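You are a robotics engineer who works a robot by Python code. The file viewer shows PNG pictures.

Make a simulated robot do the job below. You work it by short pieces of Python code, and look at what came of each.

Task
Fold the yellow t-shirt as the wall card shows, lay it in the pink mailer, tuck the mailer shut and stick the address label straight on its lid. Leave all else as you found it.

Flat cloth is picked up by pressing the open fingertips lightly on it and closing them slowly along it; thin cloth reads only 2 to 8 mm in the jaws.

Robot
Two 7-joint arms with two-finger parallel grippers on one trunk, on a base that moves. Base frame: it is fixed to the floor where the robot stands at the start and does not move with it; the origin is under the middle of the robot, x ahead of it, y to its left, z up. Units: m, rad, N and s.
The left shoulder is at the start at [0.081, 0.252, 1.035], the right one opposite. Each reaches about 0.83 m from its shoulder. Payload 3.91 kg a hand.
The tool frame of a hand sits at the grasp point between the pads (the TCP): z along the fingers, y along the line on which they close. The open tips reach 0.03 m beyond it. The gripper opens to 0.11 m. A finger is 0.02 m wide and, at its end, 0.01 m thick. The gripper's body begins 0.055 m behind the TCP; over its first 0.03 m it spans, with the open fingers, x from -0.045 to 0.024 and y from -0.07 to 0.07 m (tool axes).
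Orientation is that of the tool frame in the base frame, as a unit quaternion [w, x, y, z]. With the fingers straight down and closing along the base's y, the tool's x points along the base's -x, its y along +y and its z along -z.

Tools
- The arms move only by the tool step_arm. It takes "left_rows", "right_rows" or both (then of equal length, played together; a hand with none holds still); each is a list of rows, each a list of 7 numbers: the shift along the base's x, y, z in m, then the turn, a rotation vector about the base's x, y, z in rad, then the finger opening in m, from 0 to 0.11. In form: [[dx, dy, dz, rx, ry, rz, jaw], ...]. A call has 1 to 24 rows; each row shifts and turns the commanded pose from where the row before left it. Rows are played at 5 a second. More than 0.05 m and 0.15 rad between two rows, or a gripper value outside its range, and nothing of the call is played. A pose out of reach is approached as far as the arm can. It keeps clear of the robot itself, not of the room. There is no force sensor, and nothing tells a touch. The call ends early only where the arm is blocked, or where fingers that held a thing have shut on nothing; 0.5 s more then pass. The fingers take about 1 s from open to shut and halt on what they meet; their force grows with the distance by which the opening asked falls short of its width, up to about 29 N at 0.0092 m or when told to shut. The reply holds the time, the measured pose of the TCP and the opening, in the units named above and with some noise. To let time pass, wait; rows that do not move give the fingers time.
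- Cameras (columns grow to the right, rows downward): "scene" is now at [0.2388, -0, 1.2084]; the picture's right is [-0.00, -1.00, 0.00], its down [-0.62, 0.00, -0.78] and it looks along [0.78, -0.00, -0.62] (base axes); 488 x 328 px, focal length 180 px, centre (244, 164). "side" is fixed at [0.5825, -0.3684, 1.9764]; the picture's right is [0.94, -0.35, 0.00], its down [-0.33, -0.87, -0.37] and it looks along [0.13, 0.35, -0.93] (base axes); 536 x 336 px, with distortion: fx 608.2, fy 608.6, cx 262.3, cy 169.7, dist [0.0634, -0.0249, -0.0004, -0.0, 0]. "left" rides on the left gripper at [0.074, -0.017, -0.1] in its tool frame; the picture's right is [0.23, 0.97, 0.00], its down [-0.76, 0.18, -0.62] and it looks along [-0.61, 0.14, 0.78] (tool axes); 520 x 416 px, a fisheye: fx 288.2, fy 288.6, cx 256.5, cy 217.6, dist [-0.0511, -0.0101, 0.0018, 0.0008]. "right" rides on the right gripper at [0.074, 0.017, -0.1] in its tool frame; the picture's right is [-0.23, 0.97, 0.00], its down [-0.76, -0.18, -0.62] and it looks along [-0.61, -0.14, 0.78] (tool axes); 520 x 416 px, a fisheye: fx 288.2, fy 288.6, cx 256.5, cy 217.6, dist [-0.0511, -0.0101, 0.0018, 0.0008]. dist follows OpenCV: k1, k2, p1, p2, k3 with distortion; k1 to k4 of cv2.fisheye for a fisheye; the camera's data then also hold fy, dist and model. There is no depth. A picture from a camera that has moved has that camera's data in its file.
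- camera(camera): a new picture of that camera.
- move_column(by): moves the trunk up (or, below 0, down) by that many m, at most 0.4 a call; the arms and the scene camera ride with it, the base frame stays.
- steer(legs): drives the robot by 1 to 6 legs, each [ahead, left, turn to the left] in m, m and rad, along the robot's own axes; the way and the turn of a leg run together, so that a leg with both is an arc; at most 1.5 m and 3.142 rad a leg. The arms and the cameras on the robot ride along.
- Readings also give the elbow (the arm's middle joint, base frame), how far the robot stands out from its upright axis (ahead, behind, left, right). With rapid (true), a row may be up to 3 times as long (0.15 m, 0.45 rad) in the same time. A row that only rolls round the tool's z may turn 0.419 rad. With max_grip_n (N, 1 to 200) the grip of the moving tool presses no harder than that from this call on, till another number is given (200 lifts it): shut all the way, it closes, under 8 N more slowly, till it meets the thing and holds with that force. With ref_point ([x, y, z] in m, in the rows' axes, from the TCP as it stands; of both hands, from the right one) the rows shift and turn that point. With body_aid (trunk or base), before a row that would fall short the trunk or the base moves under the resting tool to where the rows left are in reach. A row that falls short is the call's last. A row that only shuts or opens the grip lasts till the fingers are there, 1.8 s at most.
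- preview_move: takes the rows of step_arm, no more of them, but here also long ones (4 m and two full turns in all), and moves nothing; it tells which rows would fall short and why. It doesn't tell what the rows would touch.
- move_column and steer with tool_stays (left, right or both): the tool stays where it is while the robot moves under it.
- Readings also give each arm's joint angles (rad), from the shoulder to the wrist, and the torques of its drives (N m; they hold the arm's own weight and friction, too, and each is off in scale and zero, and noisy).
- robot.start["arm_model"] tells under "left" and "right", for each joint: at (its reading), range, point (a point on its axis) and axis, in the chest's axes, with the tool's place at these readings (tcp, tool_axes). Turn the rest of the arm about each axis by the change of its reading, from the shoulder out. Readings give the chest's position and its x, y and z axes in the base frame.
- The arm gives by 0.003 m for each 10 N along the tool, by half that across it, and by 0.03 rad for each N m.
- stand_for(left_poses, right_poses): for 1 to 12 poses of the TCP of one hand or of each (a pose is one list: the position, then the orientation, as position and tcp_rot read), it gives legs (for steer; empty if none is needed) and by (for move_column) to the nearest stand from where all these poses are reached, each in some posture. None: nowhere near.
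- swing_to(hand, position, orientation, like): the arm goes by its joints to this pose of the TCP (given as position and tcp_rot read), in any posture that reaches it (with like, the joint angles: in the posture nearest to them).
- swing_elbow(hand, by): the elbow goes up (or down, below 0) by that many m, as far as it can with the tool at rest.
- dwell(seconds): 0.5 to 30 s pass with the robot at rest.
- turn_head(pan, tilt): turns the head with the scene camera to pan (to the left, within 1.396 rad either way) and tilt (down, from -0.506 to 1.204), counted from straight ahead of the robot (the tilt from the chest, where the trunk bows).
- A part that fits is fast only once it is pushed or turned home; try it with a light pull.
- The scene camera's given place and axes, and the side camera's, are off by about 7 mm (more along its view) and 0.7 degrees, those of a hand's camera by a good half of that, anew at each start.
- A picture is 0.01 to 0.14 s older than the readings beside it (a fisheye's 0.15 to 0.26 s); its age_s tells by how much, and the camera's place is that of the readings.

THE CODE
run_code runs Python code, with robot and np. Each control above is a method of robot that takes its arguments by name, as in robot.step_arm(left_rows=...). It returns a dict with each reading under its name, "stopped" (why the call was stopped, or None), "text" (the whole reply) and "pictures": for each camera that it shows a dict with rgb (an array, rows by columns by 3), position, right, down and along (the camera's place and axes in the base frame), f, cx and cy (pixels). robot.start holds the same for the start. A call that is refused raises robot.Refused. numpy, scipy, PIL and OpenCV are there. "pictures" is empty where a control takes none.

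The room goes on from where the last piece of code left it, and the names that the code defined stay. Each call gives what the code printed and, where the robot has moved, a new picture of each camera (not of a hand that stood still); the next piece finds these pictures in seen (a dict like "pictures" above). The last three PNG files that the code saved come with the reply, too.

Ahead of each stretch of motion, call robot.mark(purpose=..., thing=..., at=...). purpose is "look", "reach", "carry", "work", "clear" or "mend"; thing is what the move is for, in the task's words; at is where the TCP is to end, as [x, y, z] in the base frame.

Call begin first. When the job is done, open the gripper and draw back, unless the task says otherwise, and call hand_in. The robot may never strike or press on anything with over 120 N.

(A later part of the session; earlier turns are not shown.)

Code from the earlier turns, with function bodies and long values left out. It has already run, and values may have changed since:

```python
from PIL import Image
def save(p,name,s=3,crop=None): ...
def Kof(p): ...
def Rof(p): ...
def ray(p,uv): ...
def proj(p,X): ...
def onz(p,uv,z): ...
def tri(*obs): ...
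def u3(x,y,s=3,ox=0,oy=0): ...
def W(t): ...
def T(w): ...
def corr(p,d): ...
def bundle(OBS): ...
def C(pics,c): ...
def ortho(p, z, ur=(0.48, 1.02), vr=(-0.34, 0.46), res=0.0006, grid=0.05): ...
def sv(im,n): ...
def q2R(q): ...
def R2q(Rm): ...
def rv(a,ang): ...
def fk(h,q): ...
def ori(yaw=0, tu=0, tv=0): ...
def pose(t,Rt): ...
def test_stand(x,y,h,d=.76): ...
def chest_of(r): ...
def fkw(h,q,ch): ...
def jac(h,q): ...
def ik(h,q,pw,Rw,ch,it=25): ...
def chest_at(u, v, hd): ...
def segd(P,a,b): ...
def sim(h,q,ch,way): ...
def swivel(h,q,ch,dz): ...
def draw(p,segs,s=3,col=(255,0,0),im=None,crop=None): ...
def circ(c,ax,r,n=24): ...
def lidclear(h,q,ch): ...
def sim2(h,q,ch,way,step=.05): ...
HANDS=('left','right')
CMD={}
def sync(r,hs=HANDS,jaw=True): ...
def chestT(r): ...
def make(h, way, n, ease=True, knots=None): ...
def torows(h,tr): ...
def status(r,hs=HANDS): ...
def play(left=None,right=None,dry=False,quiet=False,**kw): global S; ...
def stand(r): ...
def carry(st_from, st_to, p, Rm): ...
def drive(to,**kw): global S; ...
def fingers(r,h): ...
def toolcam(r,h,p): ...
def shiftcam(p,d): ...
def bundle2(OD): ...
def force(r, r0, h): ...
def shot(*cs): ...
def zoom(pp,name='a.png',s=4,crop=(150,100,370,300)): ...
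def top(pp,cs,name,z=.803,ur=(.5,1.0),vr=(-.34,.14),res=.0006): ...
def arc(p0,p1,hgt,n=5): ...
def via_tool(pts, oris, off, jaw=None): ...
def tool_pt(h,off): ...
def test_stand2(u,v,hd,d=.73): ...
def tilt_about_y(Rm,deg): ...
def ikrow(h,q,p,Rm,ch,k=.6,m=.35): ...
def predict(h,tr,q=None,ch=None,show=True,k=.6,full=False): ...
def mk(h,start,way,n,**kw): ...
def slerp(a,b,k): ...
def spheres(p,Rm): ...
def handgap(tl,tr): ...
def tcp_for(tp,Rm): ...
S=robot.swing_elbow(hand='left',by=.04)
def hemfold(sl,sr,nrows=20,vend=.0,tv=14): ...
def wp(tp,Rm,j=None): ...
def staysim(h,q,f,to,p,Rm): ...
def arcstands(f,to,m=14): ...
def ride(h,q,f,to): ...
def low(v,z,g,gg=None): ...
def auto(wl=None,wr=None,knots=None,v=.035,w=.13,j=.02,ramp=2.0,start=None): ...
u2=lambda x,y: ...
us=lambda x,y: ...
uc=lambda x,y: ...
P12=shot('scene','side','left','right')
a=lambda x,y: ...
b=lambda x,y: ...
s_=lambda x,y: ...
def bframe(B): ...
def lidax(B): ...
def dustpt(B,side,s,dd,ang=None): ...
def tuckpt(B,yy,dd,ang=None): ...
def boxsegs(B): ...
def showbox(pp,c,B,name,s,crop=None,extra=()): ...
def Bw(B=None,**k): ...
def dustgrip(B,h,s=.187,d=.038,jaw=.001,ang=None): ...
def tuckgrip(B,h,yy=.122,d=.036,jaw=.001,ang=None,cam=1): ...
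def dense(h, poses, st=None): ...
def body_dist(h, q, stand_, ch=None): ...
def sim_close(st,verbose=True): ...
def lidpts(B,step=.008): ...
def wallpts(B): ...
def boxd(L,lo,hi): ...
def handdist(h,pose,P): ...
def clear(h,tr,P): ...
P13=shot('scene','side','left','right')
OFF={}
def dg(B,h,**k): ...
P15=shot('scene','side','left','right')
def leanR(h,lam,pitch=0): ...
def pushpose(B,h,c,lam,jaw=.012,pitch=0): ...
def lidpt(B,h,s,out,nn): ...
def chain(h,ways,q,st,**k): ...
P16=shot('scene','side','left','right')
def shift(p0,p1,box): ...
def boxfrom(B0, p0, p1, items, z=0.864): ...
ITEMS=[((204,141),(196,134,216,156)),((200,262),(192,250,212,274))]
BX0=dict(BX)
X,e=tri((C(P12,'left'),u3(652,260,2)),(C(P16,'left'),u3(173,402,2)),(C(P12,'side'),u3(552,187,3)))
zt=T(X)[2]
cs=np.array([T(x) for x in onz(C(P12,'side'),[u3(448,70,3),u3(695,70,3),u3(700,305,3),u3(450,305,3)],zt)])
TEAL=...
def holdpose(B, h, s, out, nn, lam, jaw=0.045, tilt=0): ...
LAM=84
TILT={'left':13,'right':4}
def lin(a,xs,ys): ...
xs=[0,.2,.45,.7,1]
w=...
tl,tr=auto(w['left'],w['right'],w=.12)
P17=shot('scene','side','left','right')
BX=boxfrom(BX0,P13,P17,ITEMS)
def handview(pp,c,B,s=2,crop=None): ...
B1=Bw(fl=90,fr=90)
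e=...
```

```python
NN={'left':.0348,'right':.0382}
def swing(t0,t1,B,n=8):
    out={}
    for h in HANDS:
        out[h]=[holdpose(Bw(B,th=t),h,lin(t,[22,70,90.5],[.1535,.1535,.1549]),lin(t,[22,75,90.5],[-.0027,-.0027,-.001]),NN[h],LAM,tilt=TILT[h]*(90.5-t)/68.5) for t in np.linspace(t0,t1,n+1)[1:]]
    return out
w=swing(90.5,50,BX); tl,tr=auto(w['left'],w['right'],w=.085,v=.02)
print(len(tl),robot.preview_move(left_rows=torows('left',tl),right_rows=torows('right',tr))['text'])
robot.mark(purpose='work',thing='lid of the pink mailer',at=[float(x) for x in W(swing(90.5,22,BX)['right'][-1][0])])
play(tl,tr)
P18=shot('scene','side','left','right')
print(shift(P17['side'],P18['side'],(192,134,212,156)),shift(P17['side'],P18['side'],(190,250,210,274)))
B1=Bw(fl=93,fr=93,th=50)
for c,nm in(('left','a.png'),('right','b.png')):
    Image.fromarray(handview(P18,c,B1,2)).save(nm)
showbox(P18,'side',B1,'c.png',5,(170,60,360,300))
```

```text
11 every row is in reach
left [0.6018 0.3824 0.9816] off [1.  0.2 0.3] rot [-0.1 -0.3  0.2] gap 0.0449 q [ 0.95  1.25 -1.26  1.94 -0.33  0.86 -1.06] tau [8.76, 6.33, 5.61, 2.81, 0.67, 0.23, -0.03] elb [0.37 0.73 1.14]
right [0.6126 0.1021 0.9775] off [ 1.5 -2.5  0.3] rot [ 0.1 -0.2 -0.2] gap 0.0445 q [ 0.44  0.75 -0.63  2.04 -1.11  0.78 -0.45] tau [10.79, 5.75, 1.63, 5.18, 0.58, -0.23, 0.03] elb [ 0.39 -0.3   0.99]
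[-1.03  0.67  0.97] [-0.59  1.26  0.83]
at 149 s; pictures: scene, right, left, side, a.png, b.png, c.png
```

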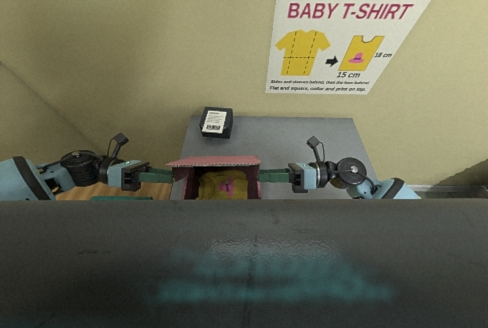

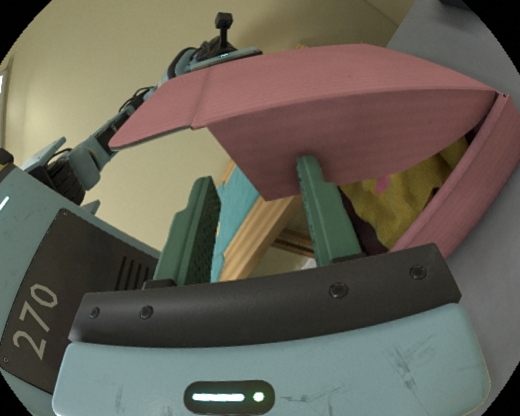

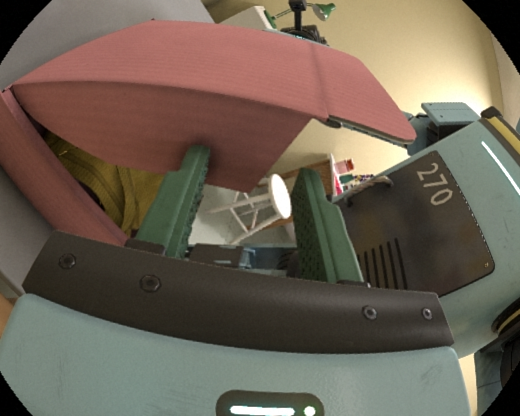

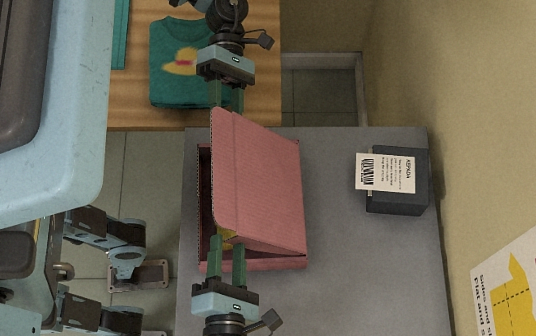

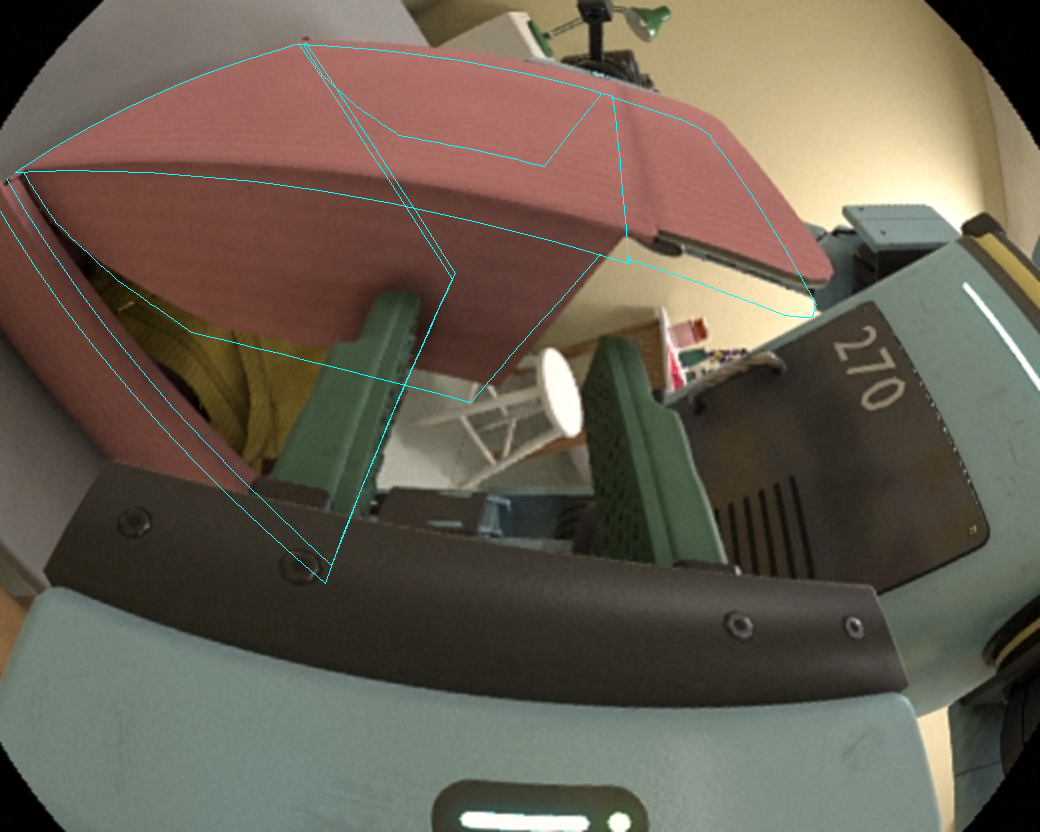

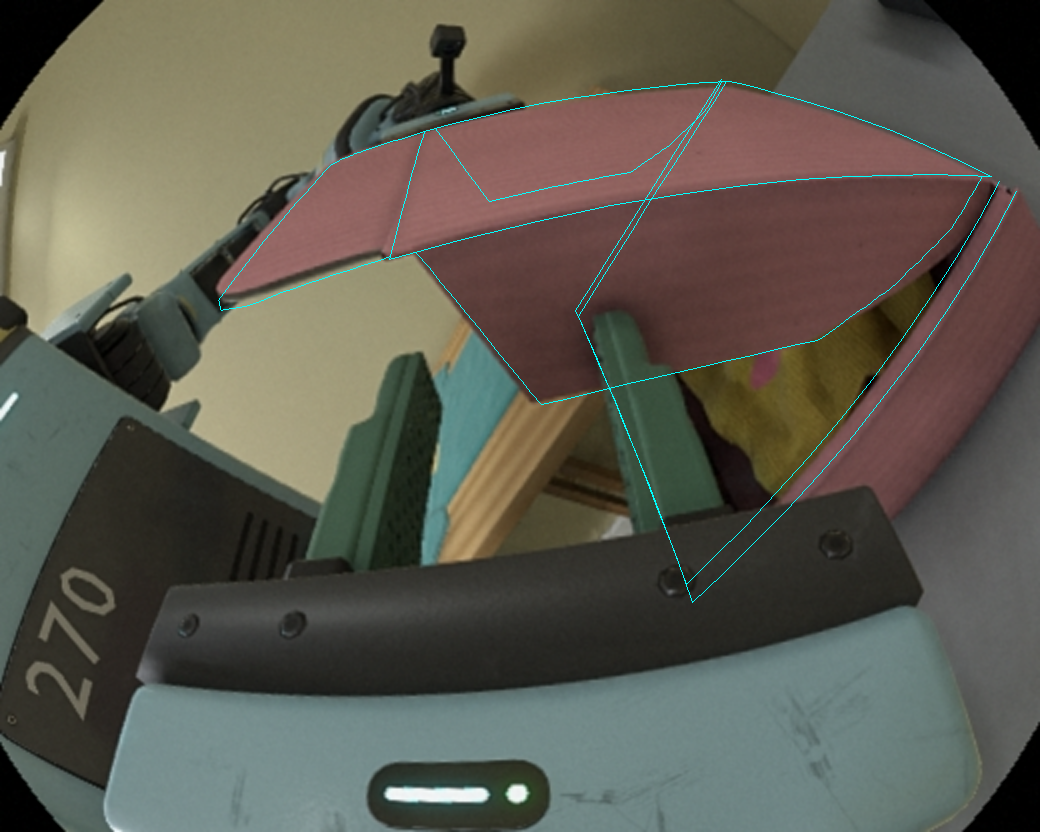

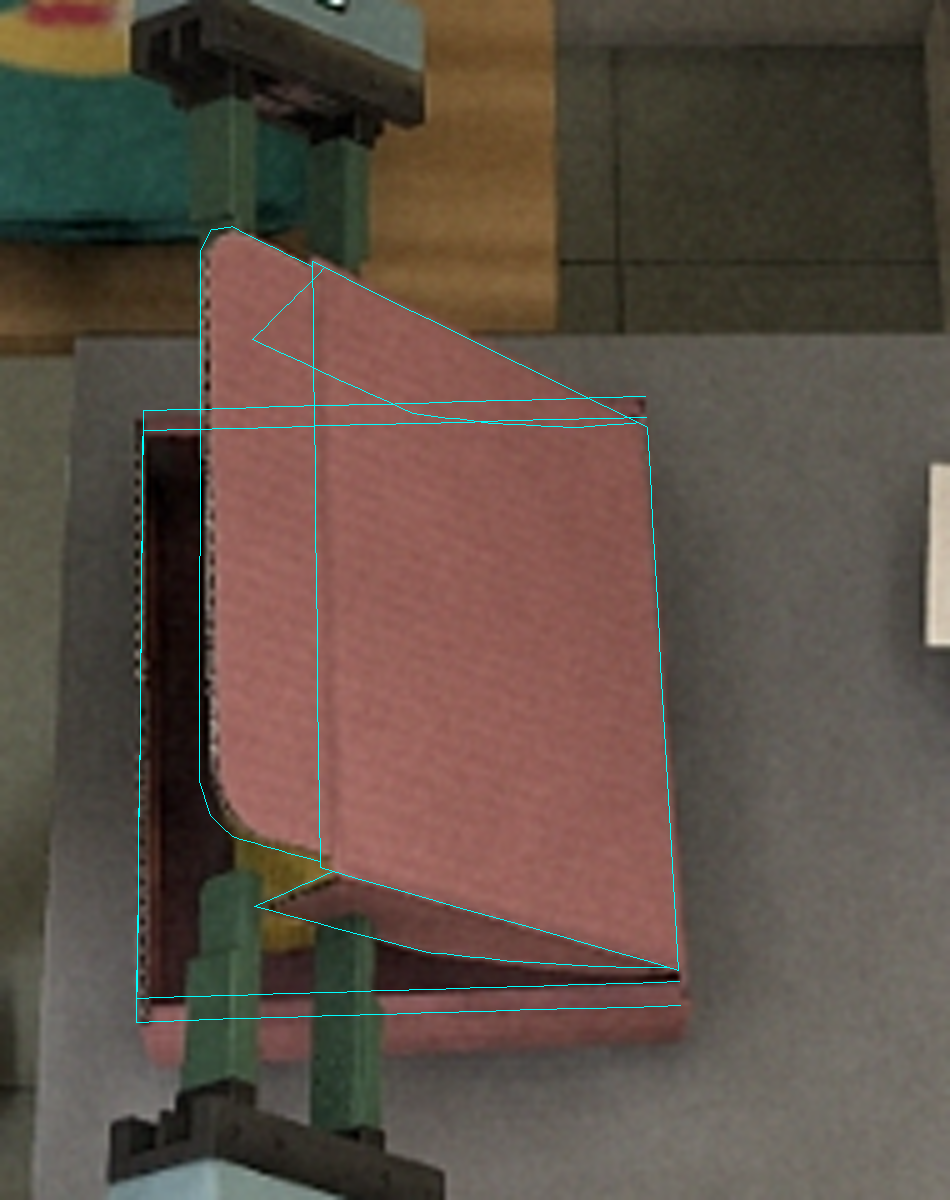

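```python
w=swing(50,22,BX); tl,tr=auto(w['left'],w['right'],w=.07,v=.014)
print(len(tl),robot.preview_move(left_rows=torows('left',tl),right_rows=torows('right',tr))['text'])
play(tl,tr)
P19=shot('scene','side','left','right')
B1=Bw(fl=93,fr=93,th=22)
for c,nm in(('left','a.png'),('right','b.png')):
    Image.fromarray(handview(P19,c,B1,2)).save(nm)
showbox(P19,'side',B1,'c.png',5,(150,60,340,300))
```

```text
9 every row is in reach
left [0.564  0.381  0.9053] off [ 1.  -0.1  0.2] rot [ 0.1 -0.   0.3] gap 0.0449 q [ 0.76  1.24 -1.26  1.94 -0.4   0.74 -1.68] tau [7.4, 7.08, 5.25, 2.96, 0.65, 0.37, -0.09] elb [0.35 0.73 1.12]
right [0.576  0.1006 0.8976] off [ 0.9 -2.5  0.2] rot [ 0.4 -0.  -0. ] gap 0.0447 q [ 0.2   0.65 -0.56  1.94 -1.15  0.84 -1.17] tau [6.74, 5.04, 0.32, 5.45, 0.42, -0.05, 0.04] elb [ 0.33 -0.27  0.96]
at 152 s; pictures: scene, right, left, side, a.png, b.png, c.png
```

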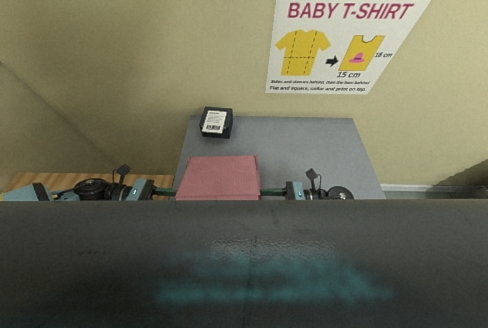

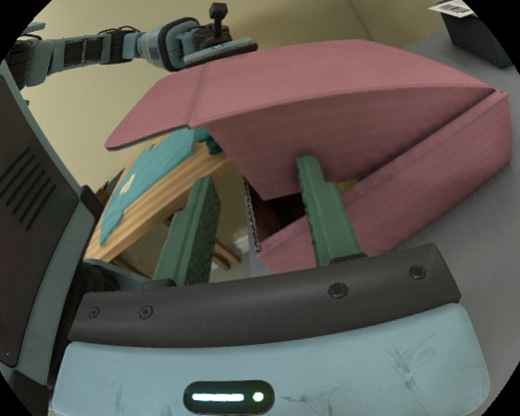

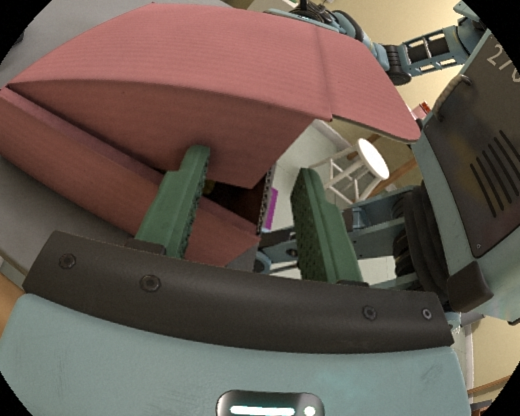

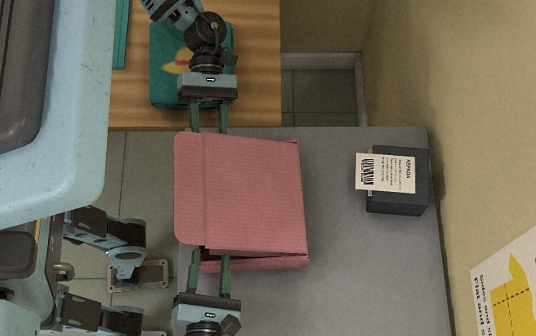

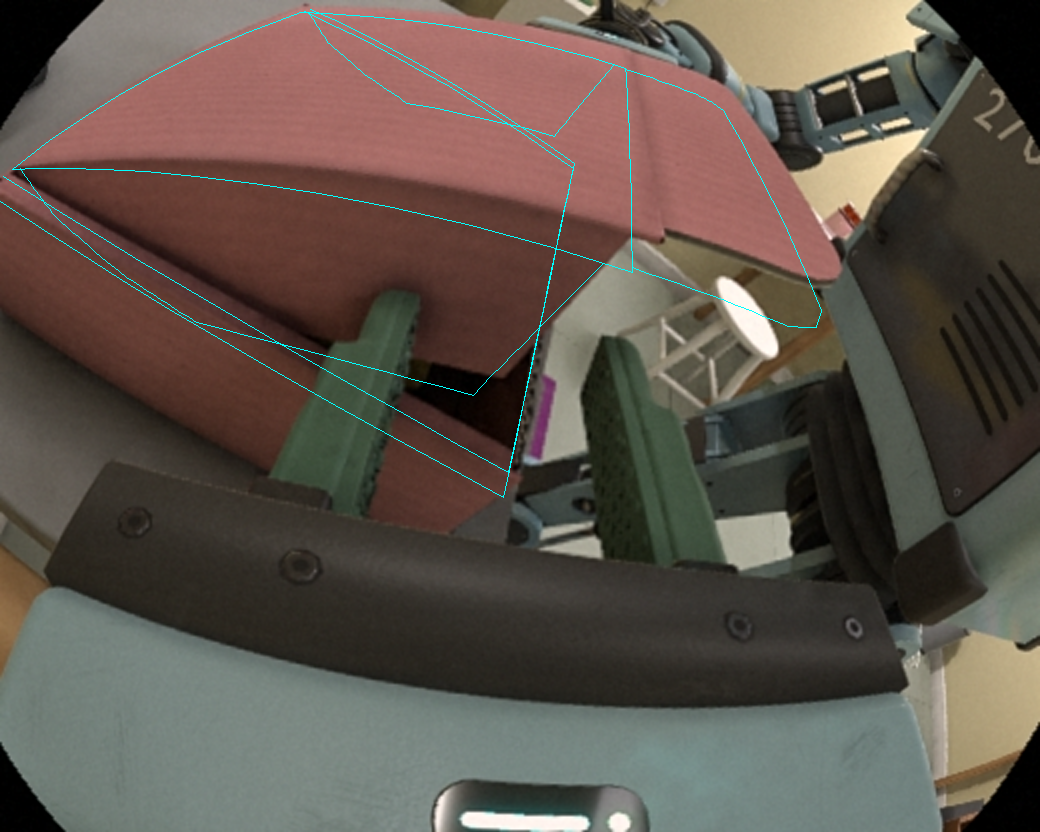

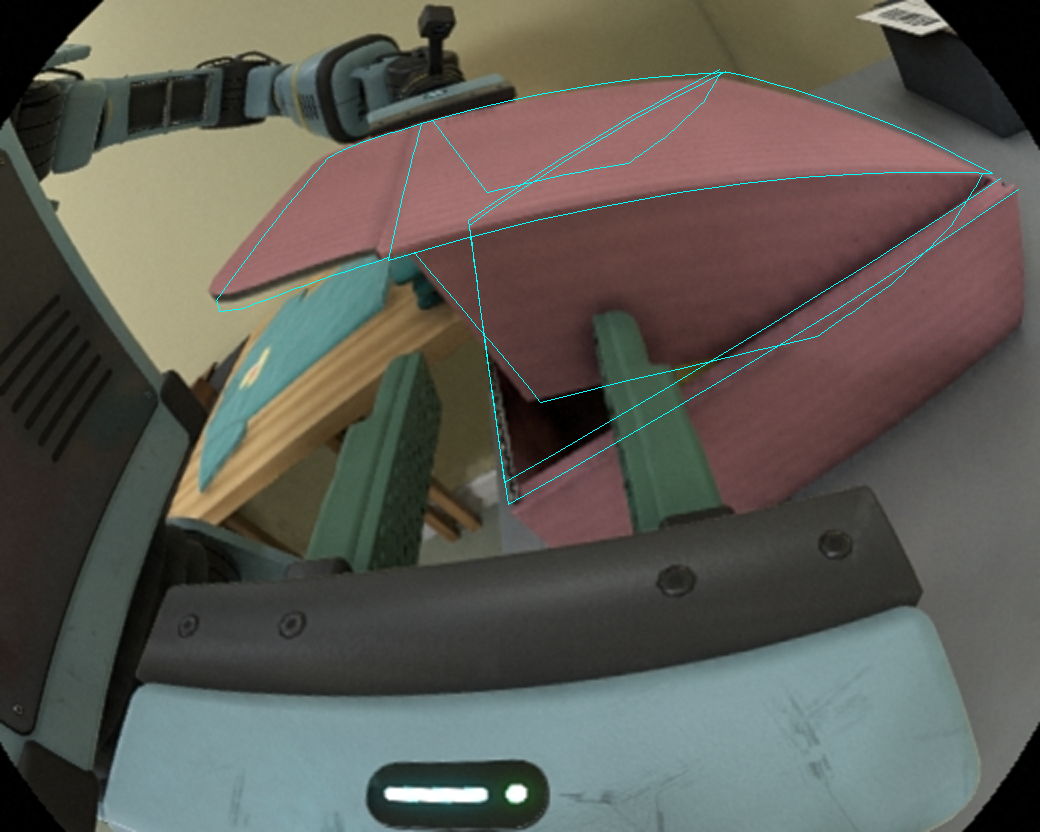

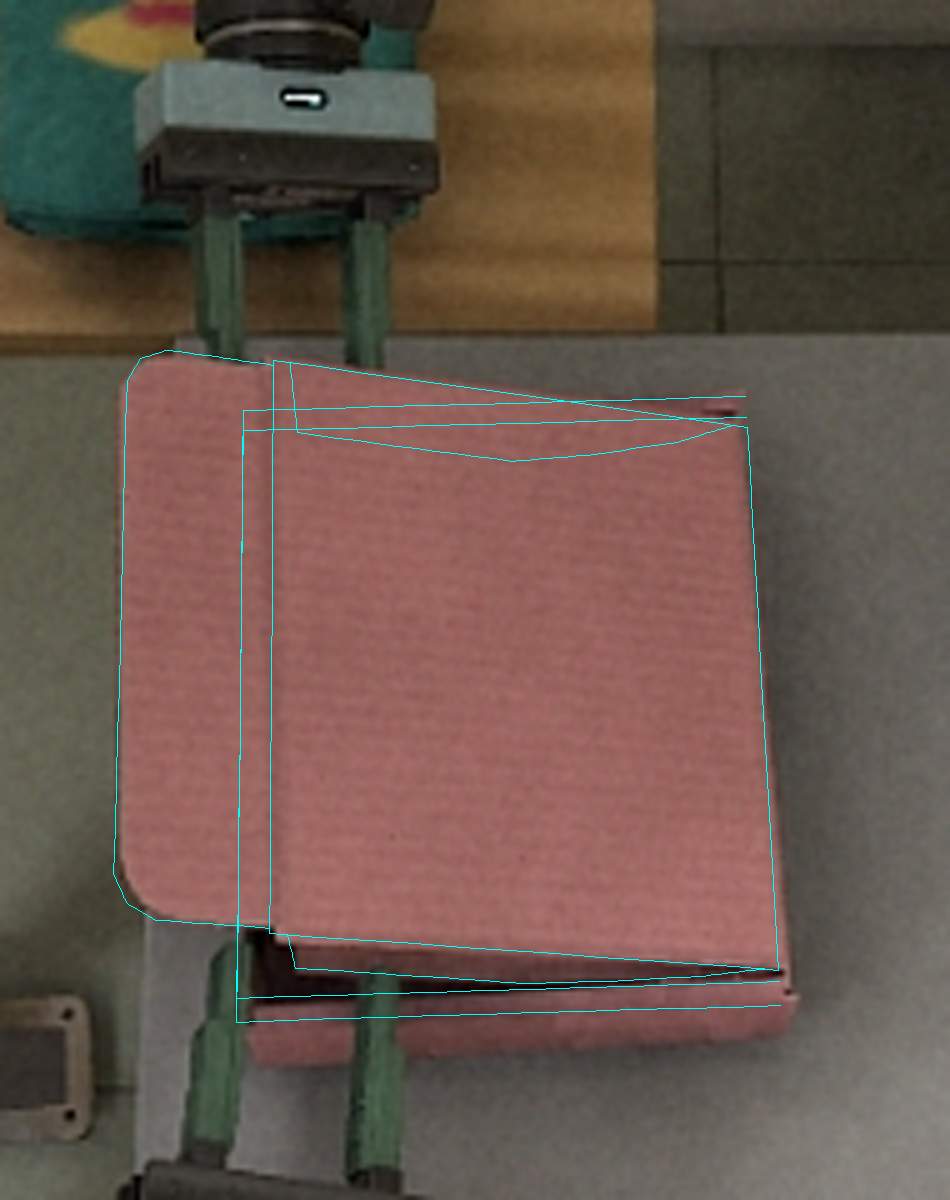

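```python
BX=Bw(u=.7464,v=.2495,yaw=2.5,th=23,fl=88,fr=88)
def tg(B,back=0.,d=.036,jaw=.001,ang=None,gam=6,sh=0.):
    # right hand on the tuck flap; back: drawn out along the crease; sh: shift to the outer face
    o,e,y,n=lidax(B); fd=tuckpt(B,0,1,ang)-tuckpt(B,0,0,ang); x=-fd; Rm=np.array([x,np.cross(y,x),y]).T@rv([0,1,0],-np.radians(gam))
    f=np.radians(B['ft'] if ang is None else ang); outer=e*np.sin(f)-n*np.cos(f)
    return (tuckpt(B,-B['a']-back,d,ang)+outer*sh-Rm@np.array([0,0,.01])+OFF['right'],Rm,jaw)
o,e,y,n=lidax(BX)
cr=CMD['right']; cl=CMD['left']
pre=tg(BX,back=.04,jaw=.03)
wr=[(cr[0]-y*.012,cr[1],.045),((cr[0]-y*.02)*.6+pre[0]*.4+np.array([0,0,.005]),slerp(cr[1],pre[1],.4),.04),pre]
wl=[(cl[0]+y*.012,cl[1],.045),(cl[0]+y*.028,cl[1],.045),(cl[0]+y*.03,cl[1],.045)]
tl,tr=auto(wl,wr,knots=[.15,.5,1],v=.02)
PL,PD=lidpts(BX); ALL=np.vstack([PL,PD['left'],PD['right'],wallpts(BX)])
print(len(tr),[handdist('right',x,ALL).min() for x in tr],clear('left',tl,TEAL))
q=predict('right',tr,k=1)[-1]
ways=[[tg(BX,jaw=.02)],[tg(BX,ang=a) for a in np.linspace(0,101,10)[1:]],[tg(Bw(th=t),ang=101) for t in(19,14)]]
q,st=chain('right',ways,q,tr[-1]); print(st[0].round(3),fkw('right',q,chestT(S))[2].round(3)[[3,5]])
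Bf=Bw(th=14,ft=99); print('walls',handdist('right',st,wallpts(Bf)),'dust',handdist('right',(st[0]-OFF['right'],st[1],.0025),lidpts(Bf)[1]['right']))
print(robot.preview_move(left_rows=torows('left',tl),right_rows=torows('right',tr))['text'])
```

```text
15 [np.float64(0.0072), np.float64(0.0086), np.float64(0.0108), np.float64(0.0155), np.float64(0.0189), np.float64(0.02), np.float64(0.0207), np.float64(0.0215), np.float64(0.023), np.float64(0.0255), np.float64(0.0288), np.float64(0.0304), np.float64(0.0316), np.float64(0.0314), np.float64(0.031)] [0.0871 0.0627 0.0221 0.1333]
right q [ 0.35  0.9  -0.76  2.03 -0.7   0.86  0.18] err 0.0001 margin 0.48 lid 0.130 step 0.12 elbow [ 0.36 -0.33  1.01]
right q [ 0.41  0.82 -0.84  2.04 -0.79  0.78  0.25] err 0.0000 margin 0.47 lid 0.160 step 0.04 elbow [ 0.37 -0.31  0.99]
right q [ 0.25  0.63 -0.59  1.95 -1.19  0.91 -1.28] err 0.0000 margin 0.47 lid 0.116 step 0.11 elbow [ 0.34 -0.27  0.95]
right q [ 0.21  0.59 -0.57  1.88 -1.19  0.94 -1.52] err 0.0001 margin 0.57 lid 0.117 step 0.08 elbow [ 0.33 -0.25  0.94]
[0.561 0.116 0.877] [[ 0.325 -0.254  0.944]
 [ 0.571 -0.073  0.897]]
walls [0.0008 0.0006 0.057  0.1174] dust [-0.0017  0.0113  0.062   0.0976]
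every row is in reach
at 152 s; pictures: scene, side
```

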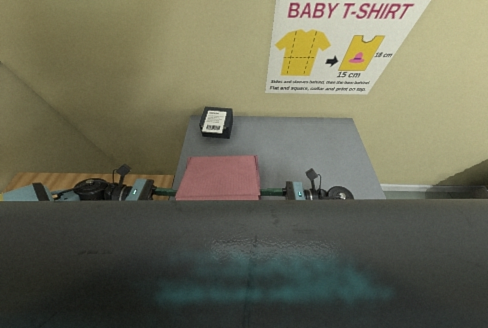

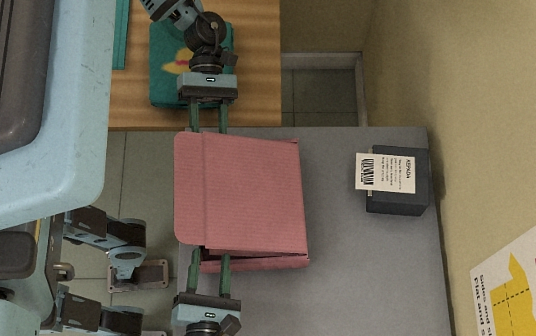

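```python
robot.mark(purpose='reach',thing='tuck flap of the pink mailer',at=[float(x) for x in W(tg(BX,back=.003)[0])])
play(tl,tr)
P20=shot('scene','side','left','right')
for c,nm in(('left','a.png'),('right','b.png')):
    im=handview(P20,c,BX,2); im=draw(C(P20,c),fingers(S,c),2,im=im); Image.fromarray(im).save(nm)
showbox(P20,'side',BX,'c.png',5,(150,60,340,300))
```

```text
left [0.5625 0.4092 0.9046] off [ 0.9 -1.8 -0.5] rot [ 0.   0.1 -0. ] gap 0.0449 q [ 0.74  1.28 -1.23  1.89 -0.36  0.82 -1.72] tau [7.52, 9.14, 5.9, 1.71, 0.76, 0.35, -0.08] elb [0.34 0.73 1.13]
right [0.5422 0.0742 0.9542] off [-0.4 -0.7 -0.6] rot [-0.1 -0.1 -0.1] gap 0.0295 q [ 0.35  0.9  -0.76  2.04 -0.7   0.86  0.18] tau [7.99, 7.88, 2.15, 4.85, 0.6, 0.19, 0.04] elb [ 0.36 -0.33  1.01]
at 155 s; pictures: scene, right, left, side, a.png, b.png, c.png
```

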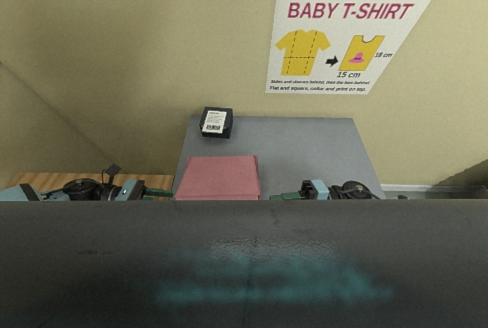

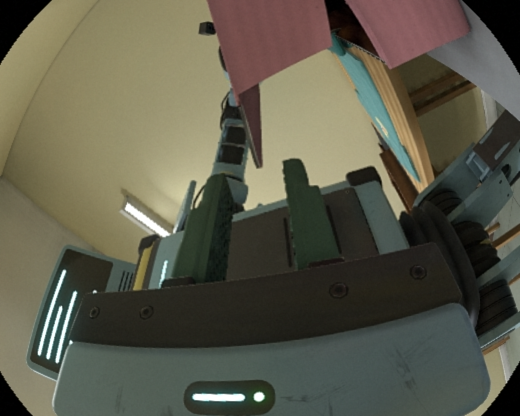

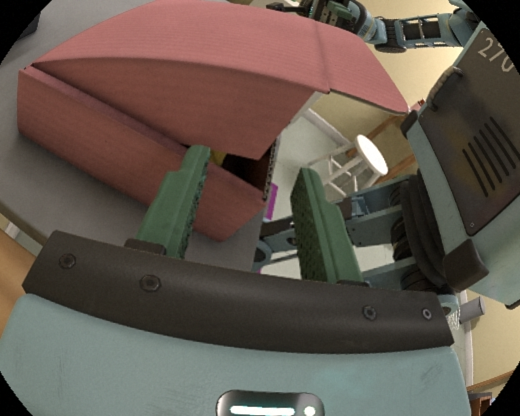

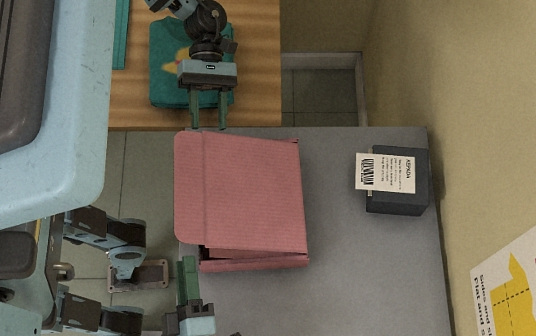

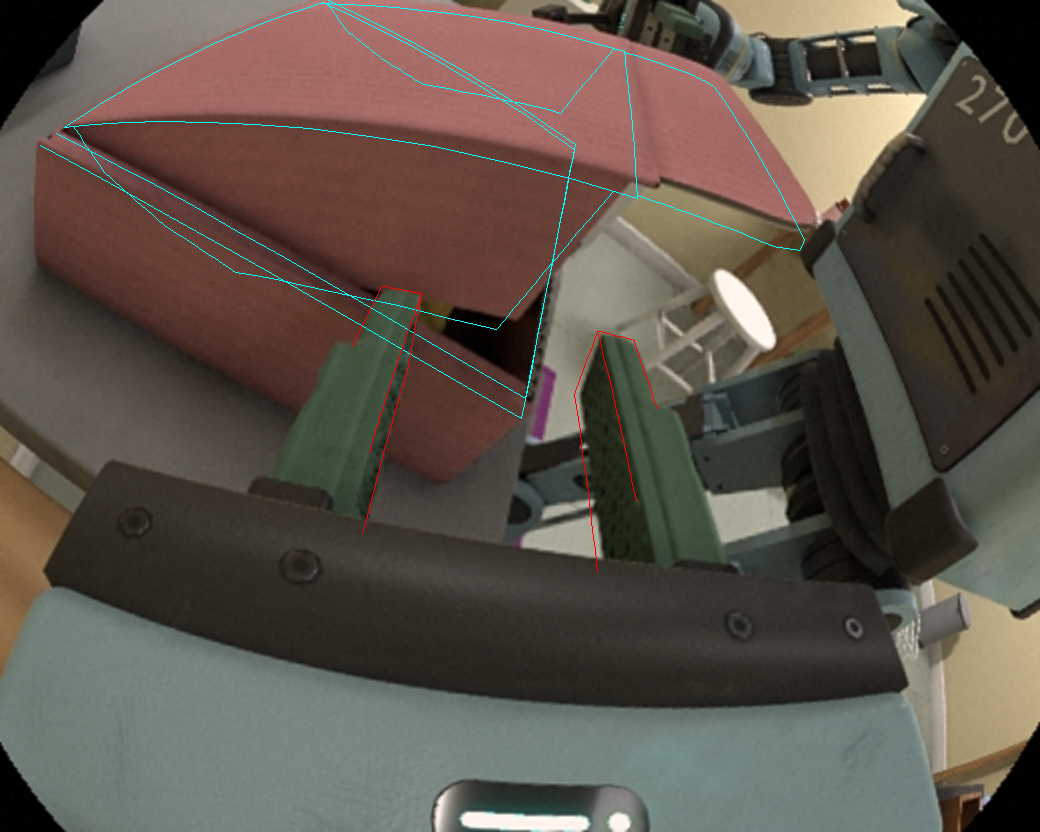

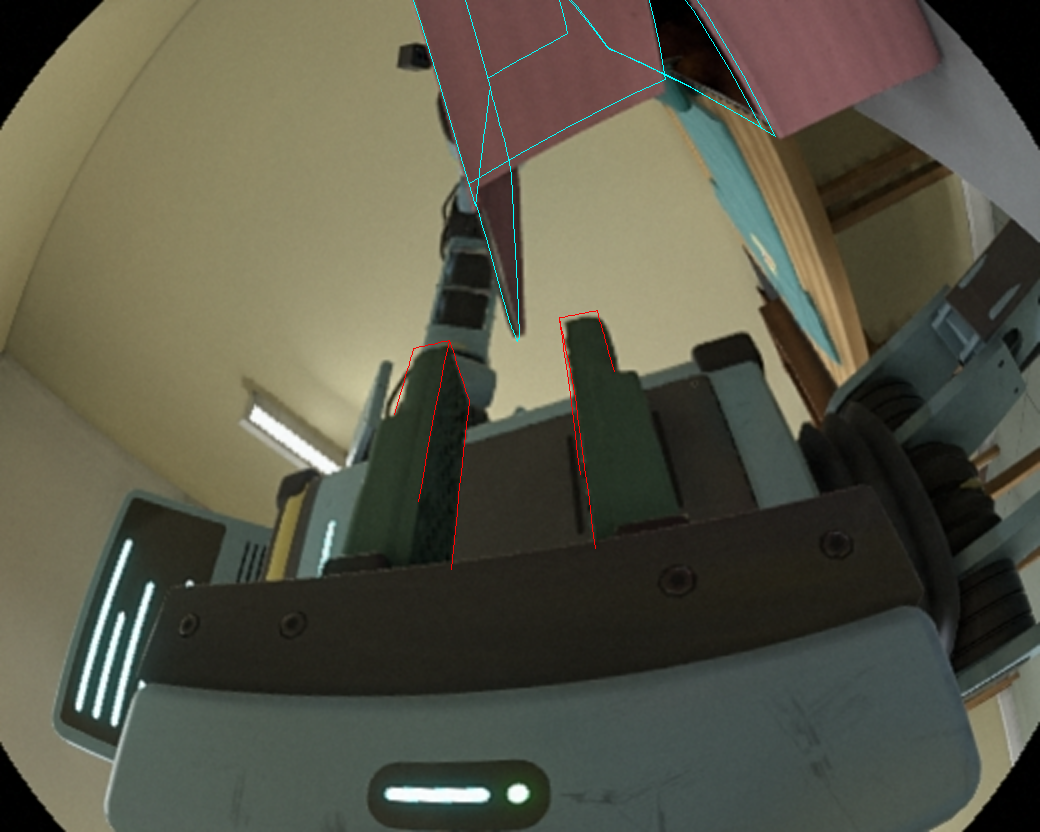

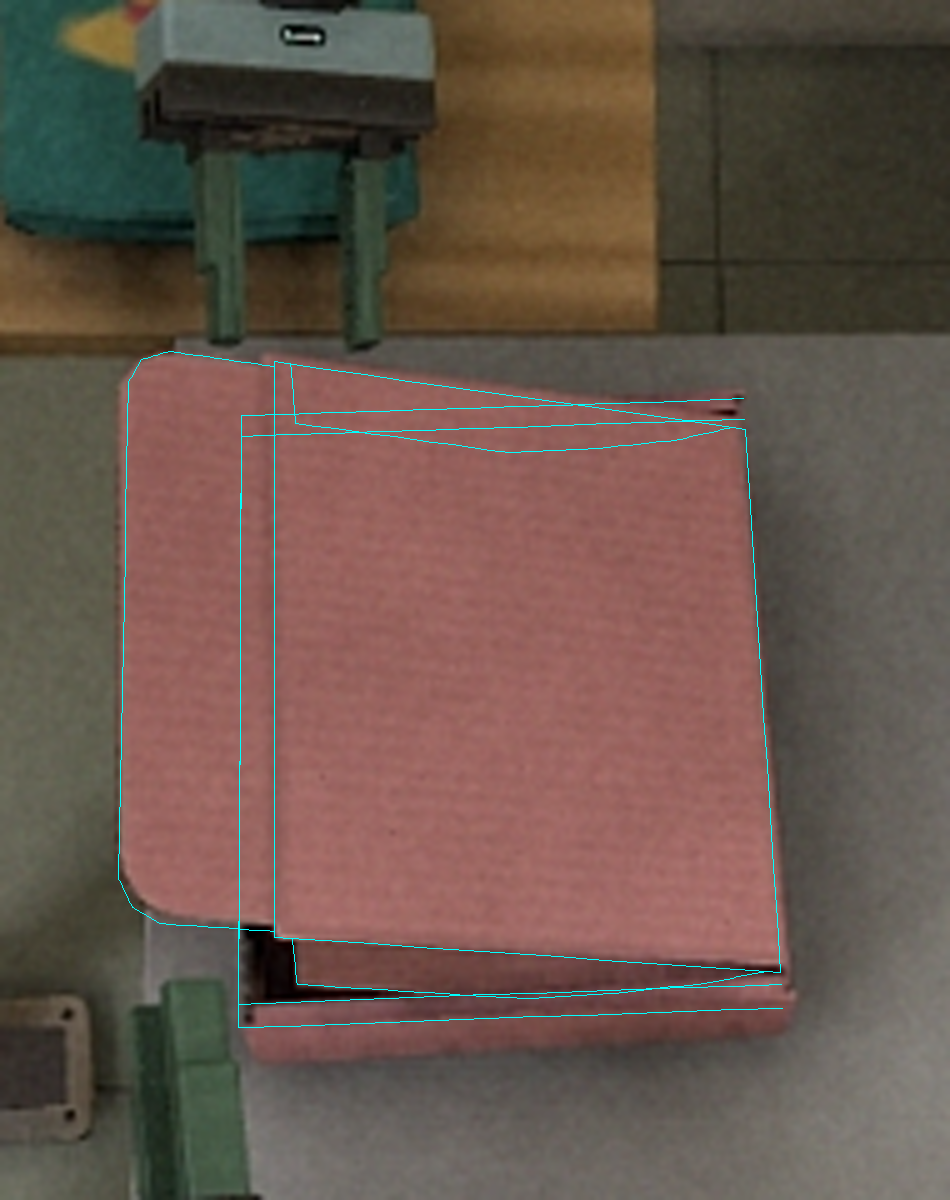

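```python
save(P19['right'],'a.png',6,(90,90,300,270))
save(P20['left'],'b.png',6,(220,60,430,250))
save(P15['right'],'c.png',6,(150,110,320,260))
```

```text
at 155 s; pictures: a.png, b.png, c.png
```

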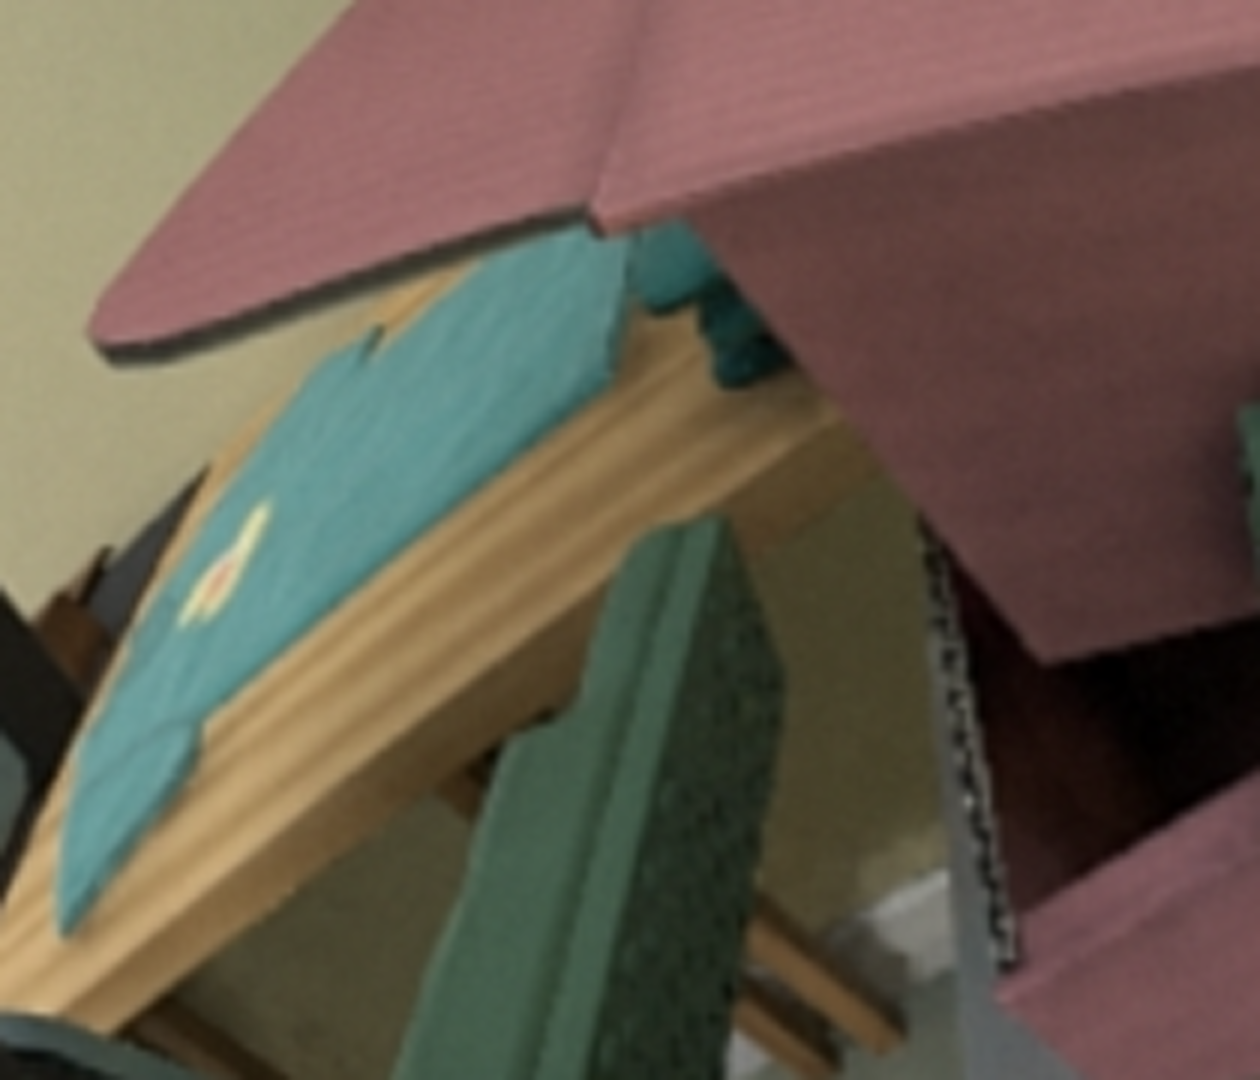

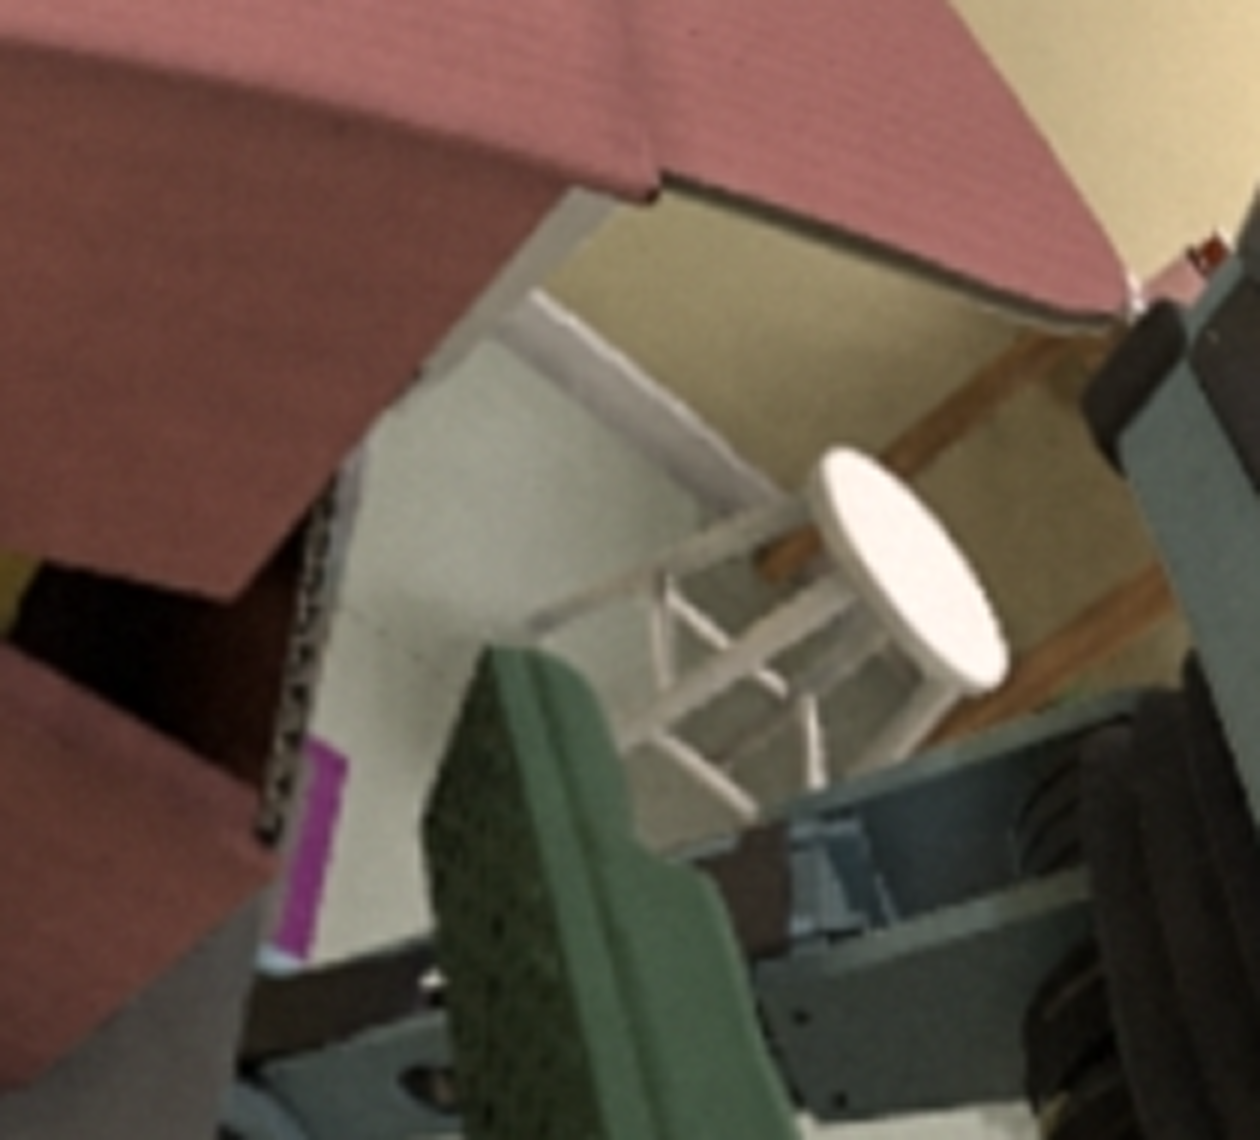

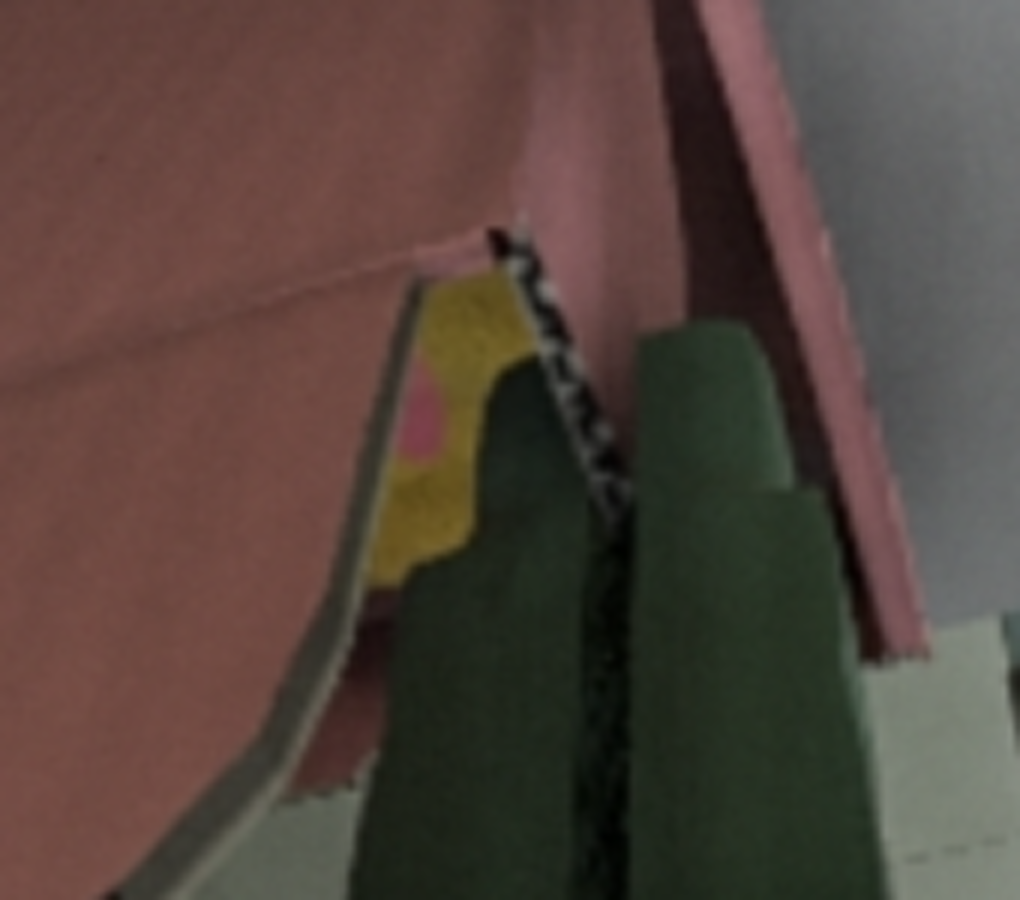

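```python
status(S)
def onplane(p,uv,p0,nrm):
    d=T(ray(p,uv))-T(np.zeros(3)); c=T(p['position']); return c+d*((p0-c)@nrm)/(d@nrm)
def lidco(pp,c,uv,B,yy):
    o,e,y,n=lidax(B); X=onplane(C(pp,c),uv,o+OFF[c]+y*yy,y)-OFF[c]-o; _,Rb=bframe(B)
    return 's %.4f n %.4f | x %.4f h %.4f'%(X@e,X@n,-X@Rb[:,0],X[2])
print('right P19')
for nm,px,yy in(('panel corner',(603,236),-.112),('dust start',(683,222),-.112),('dust tip',(1045,662),-.110),('tuck root',(587,215),-.106),('wall in top',(1018,945),-.1175),('wall out corner',(997,995),-.1245)):
    print(' ',nm,lidco(P19,'right',u3(*px,6,90,90),BX,yy))
print('  hinge',lidco(P19,'right',u3(992,177,2),BX,-.112),'| back corner',lidco(P19,'right',u3(1016,188,2),BX,-.1245))
print('left P20')
for nm,px,yy in(('panel corner',(652,203),.112),('dust start',(575,188),.112),('dust tip',(230,602),.114),('tuck root',(663,182),.106),('wall in top',(260,815),.1175),('wall out corner',(274,870),.1245)):
    print(' ',nm,lidco(P20,'left',u3(*px,6,220,60),BX,yy))
print('  hinge',lidco(P20,'left',u3(60,128,2),BX,.112),'| back corner',lidco(P20,'left',u3(38,143,2),BX,.1245))
print('right P20')
for nm,px,yy in(('panel corner',(478,200),-.112),('dust tip',(664,92),-.114),('tuck tip',(519,339),-.100),('wall out corner',(778,137),-.1245)):
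    print(' ',nm,lidco(P20,'right',u3(*px,2),BX,yy))
save(P20['right'],'a.png',6,(190,0,400,200))
```

```text
left [0.5625 0.4092 0.9046] off [ 0.9 -1.8 -0.5] rot [ 0.   0.1 -0. ] gap 0.0449 q [ 0.74  1.28 -1.23  1.89 -0.36  0.82 -1.72] tau [7.52, 9.14, 5.9, 1.71, 0.76, 0.35, -0.08] elb [0.34 0.73 1.13]
right [0.5422 0.0742 0.9542] off [-0.4 -0.7 -0.6] rot [-0.1 -0.1 -0.1] gap 0.0295 q [ 0.35  0.9  -0.76  2.04 -0.7   0.86  0.18] tau [7.99, 7.88, 2.15, 4.85, 0.6, 0.19, 0.04] elb [ 0.36 -0.33  1.01]
right P19
  panel corner s 0.1989 n 0.0016 | x 0.1837 h 0.0763
  dust start s 0.1926 n 0.0023 | x 0.1782 h 0.0731
  dust tip s 0.1739 n 0.0536 | x 0.1810 h 0.0186
  tuck root s 0.2008 n 0.0016 | x 0.1855 h 0.0770
  wall in top s 0.1831 n 0.0816 | x 0.2004 h -0.0036
  wall out corner s 0.1858 n 0.0804 | x 0.2025 h -0.0014
  hinge s 0.0029 n 0.0009 | x 0.0031 h 0.0003 | back corner s 0.0033 n -0.0003 | x 0.0030 h 0.0016
left P20
  panel corner s 0.2010 n -0.0053 | x 0.1830 h 0.0834
  dust start s 0.1945 n -0.0044 | x 0.1773 h 0.0800
  dust tip s 0.1763 n 0.0485 | x 0.1812 h 0.0242
  tuck root s 0.2024 n -0.0052 | x 0.1843 h 0.0839
  wall in top s 0.1854 n 0.0734 | x 0.1994 h 0.0049
  wall out corner s 0.1881 n 0.0737 | x 0.2019 h 0.0057
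  hinge s -0.0017 n -0.0003 | x -0.0017 h -0.0004 | back corner s -0.0012 n -0.0008 | x -0.0014 h 0.0002
right P20
  panel corner s 0.1960 n 0.0012 | x 0.1809 h 0.0755
  dust tip s 0.1745 n 0.0538 | x 0.1816 h 0.0186
  tuck tip s 0.2507 n 0.0003 | x 0.2309 h 0.0977
  wall out corner s 0.1862 n 0.0799 | x 0.2026 h -0.0008
at 155 s; pictures: a.png
```

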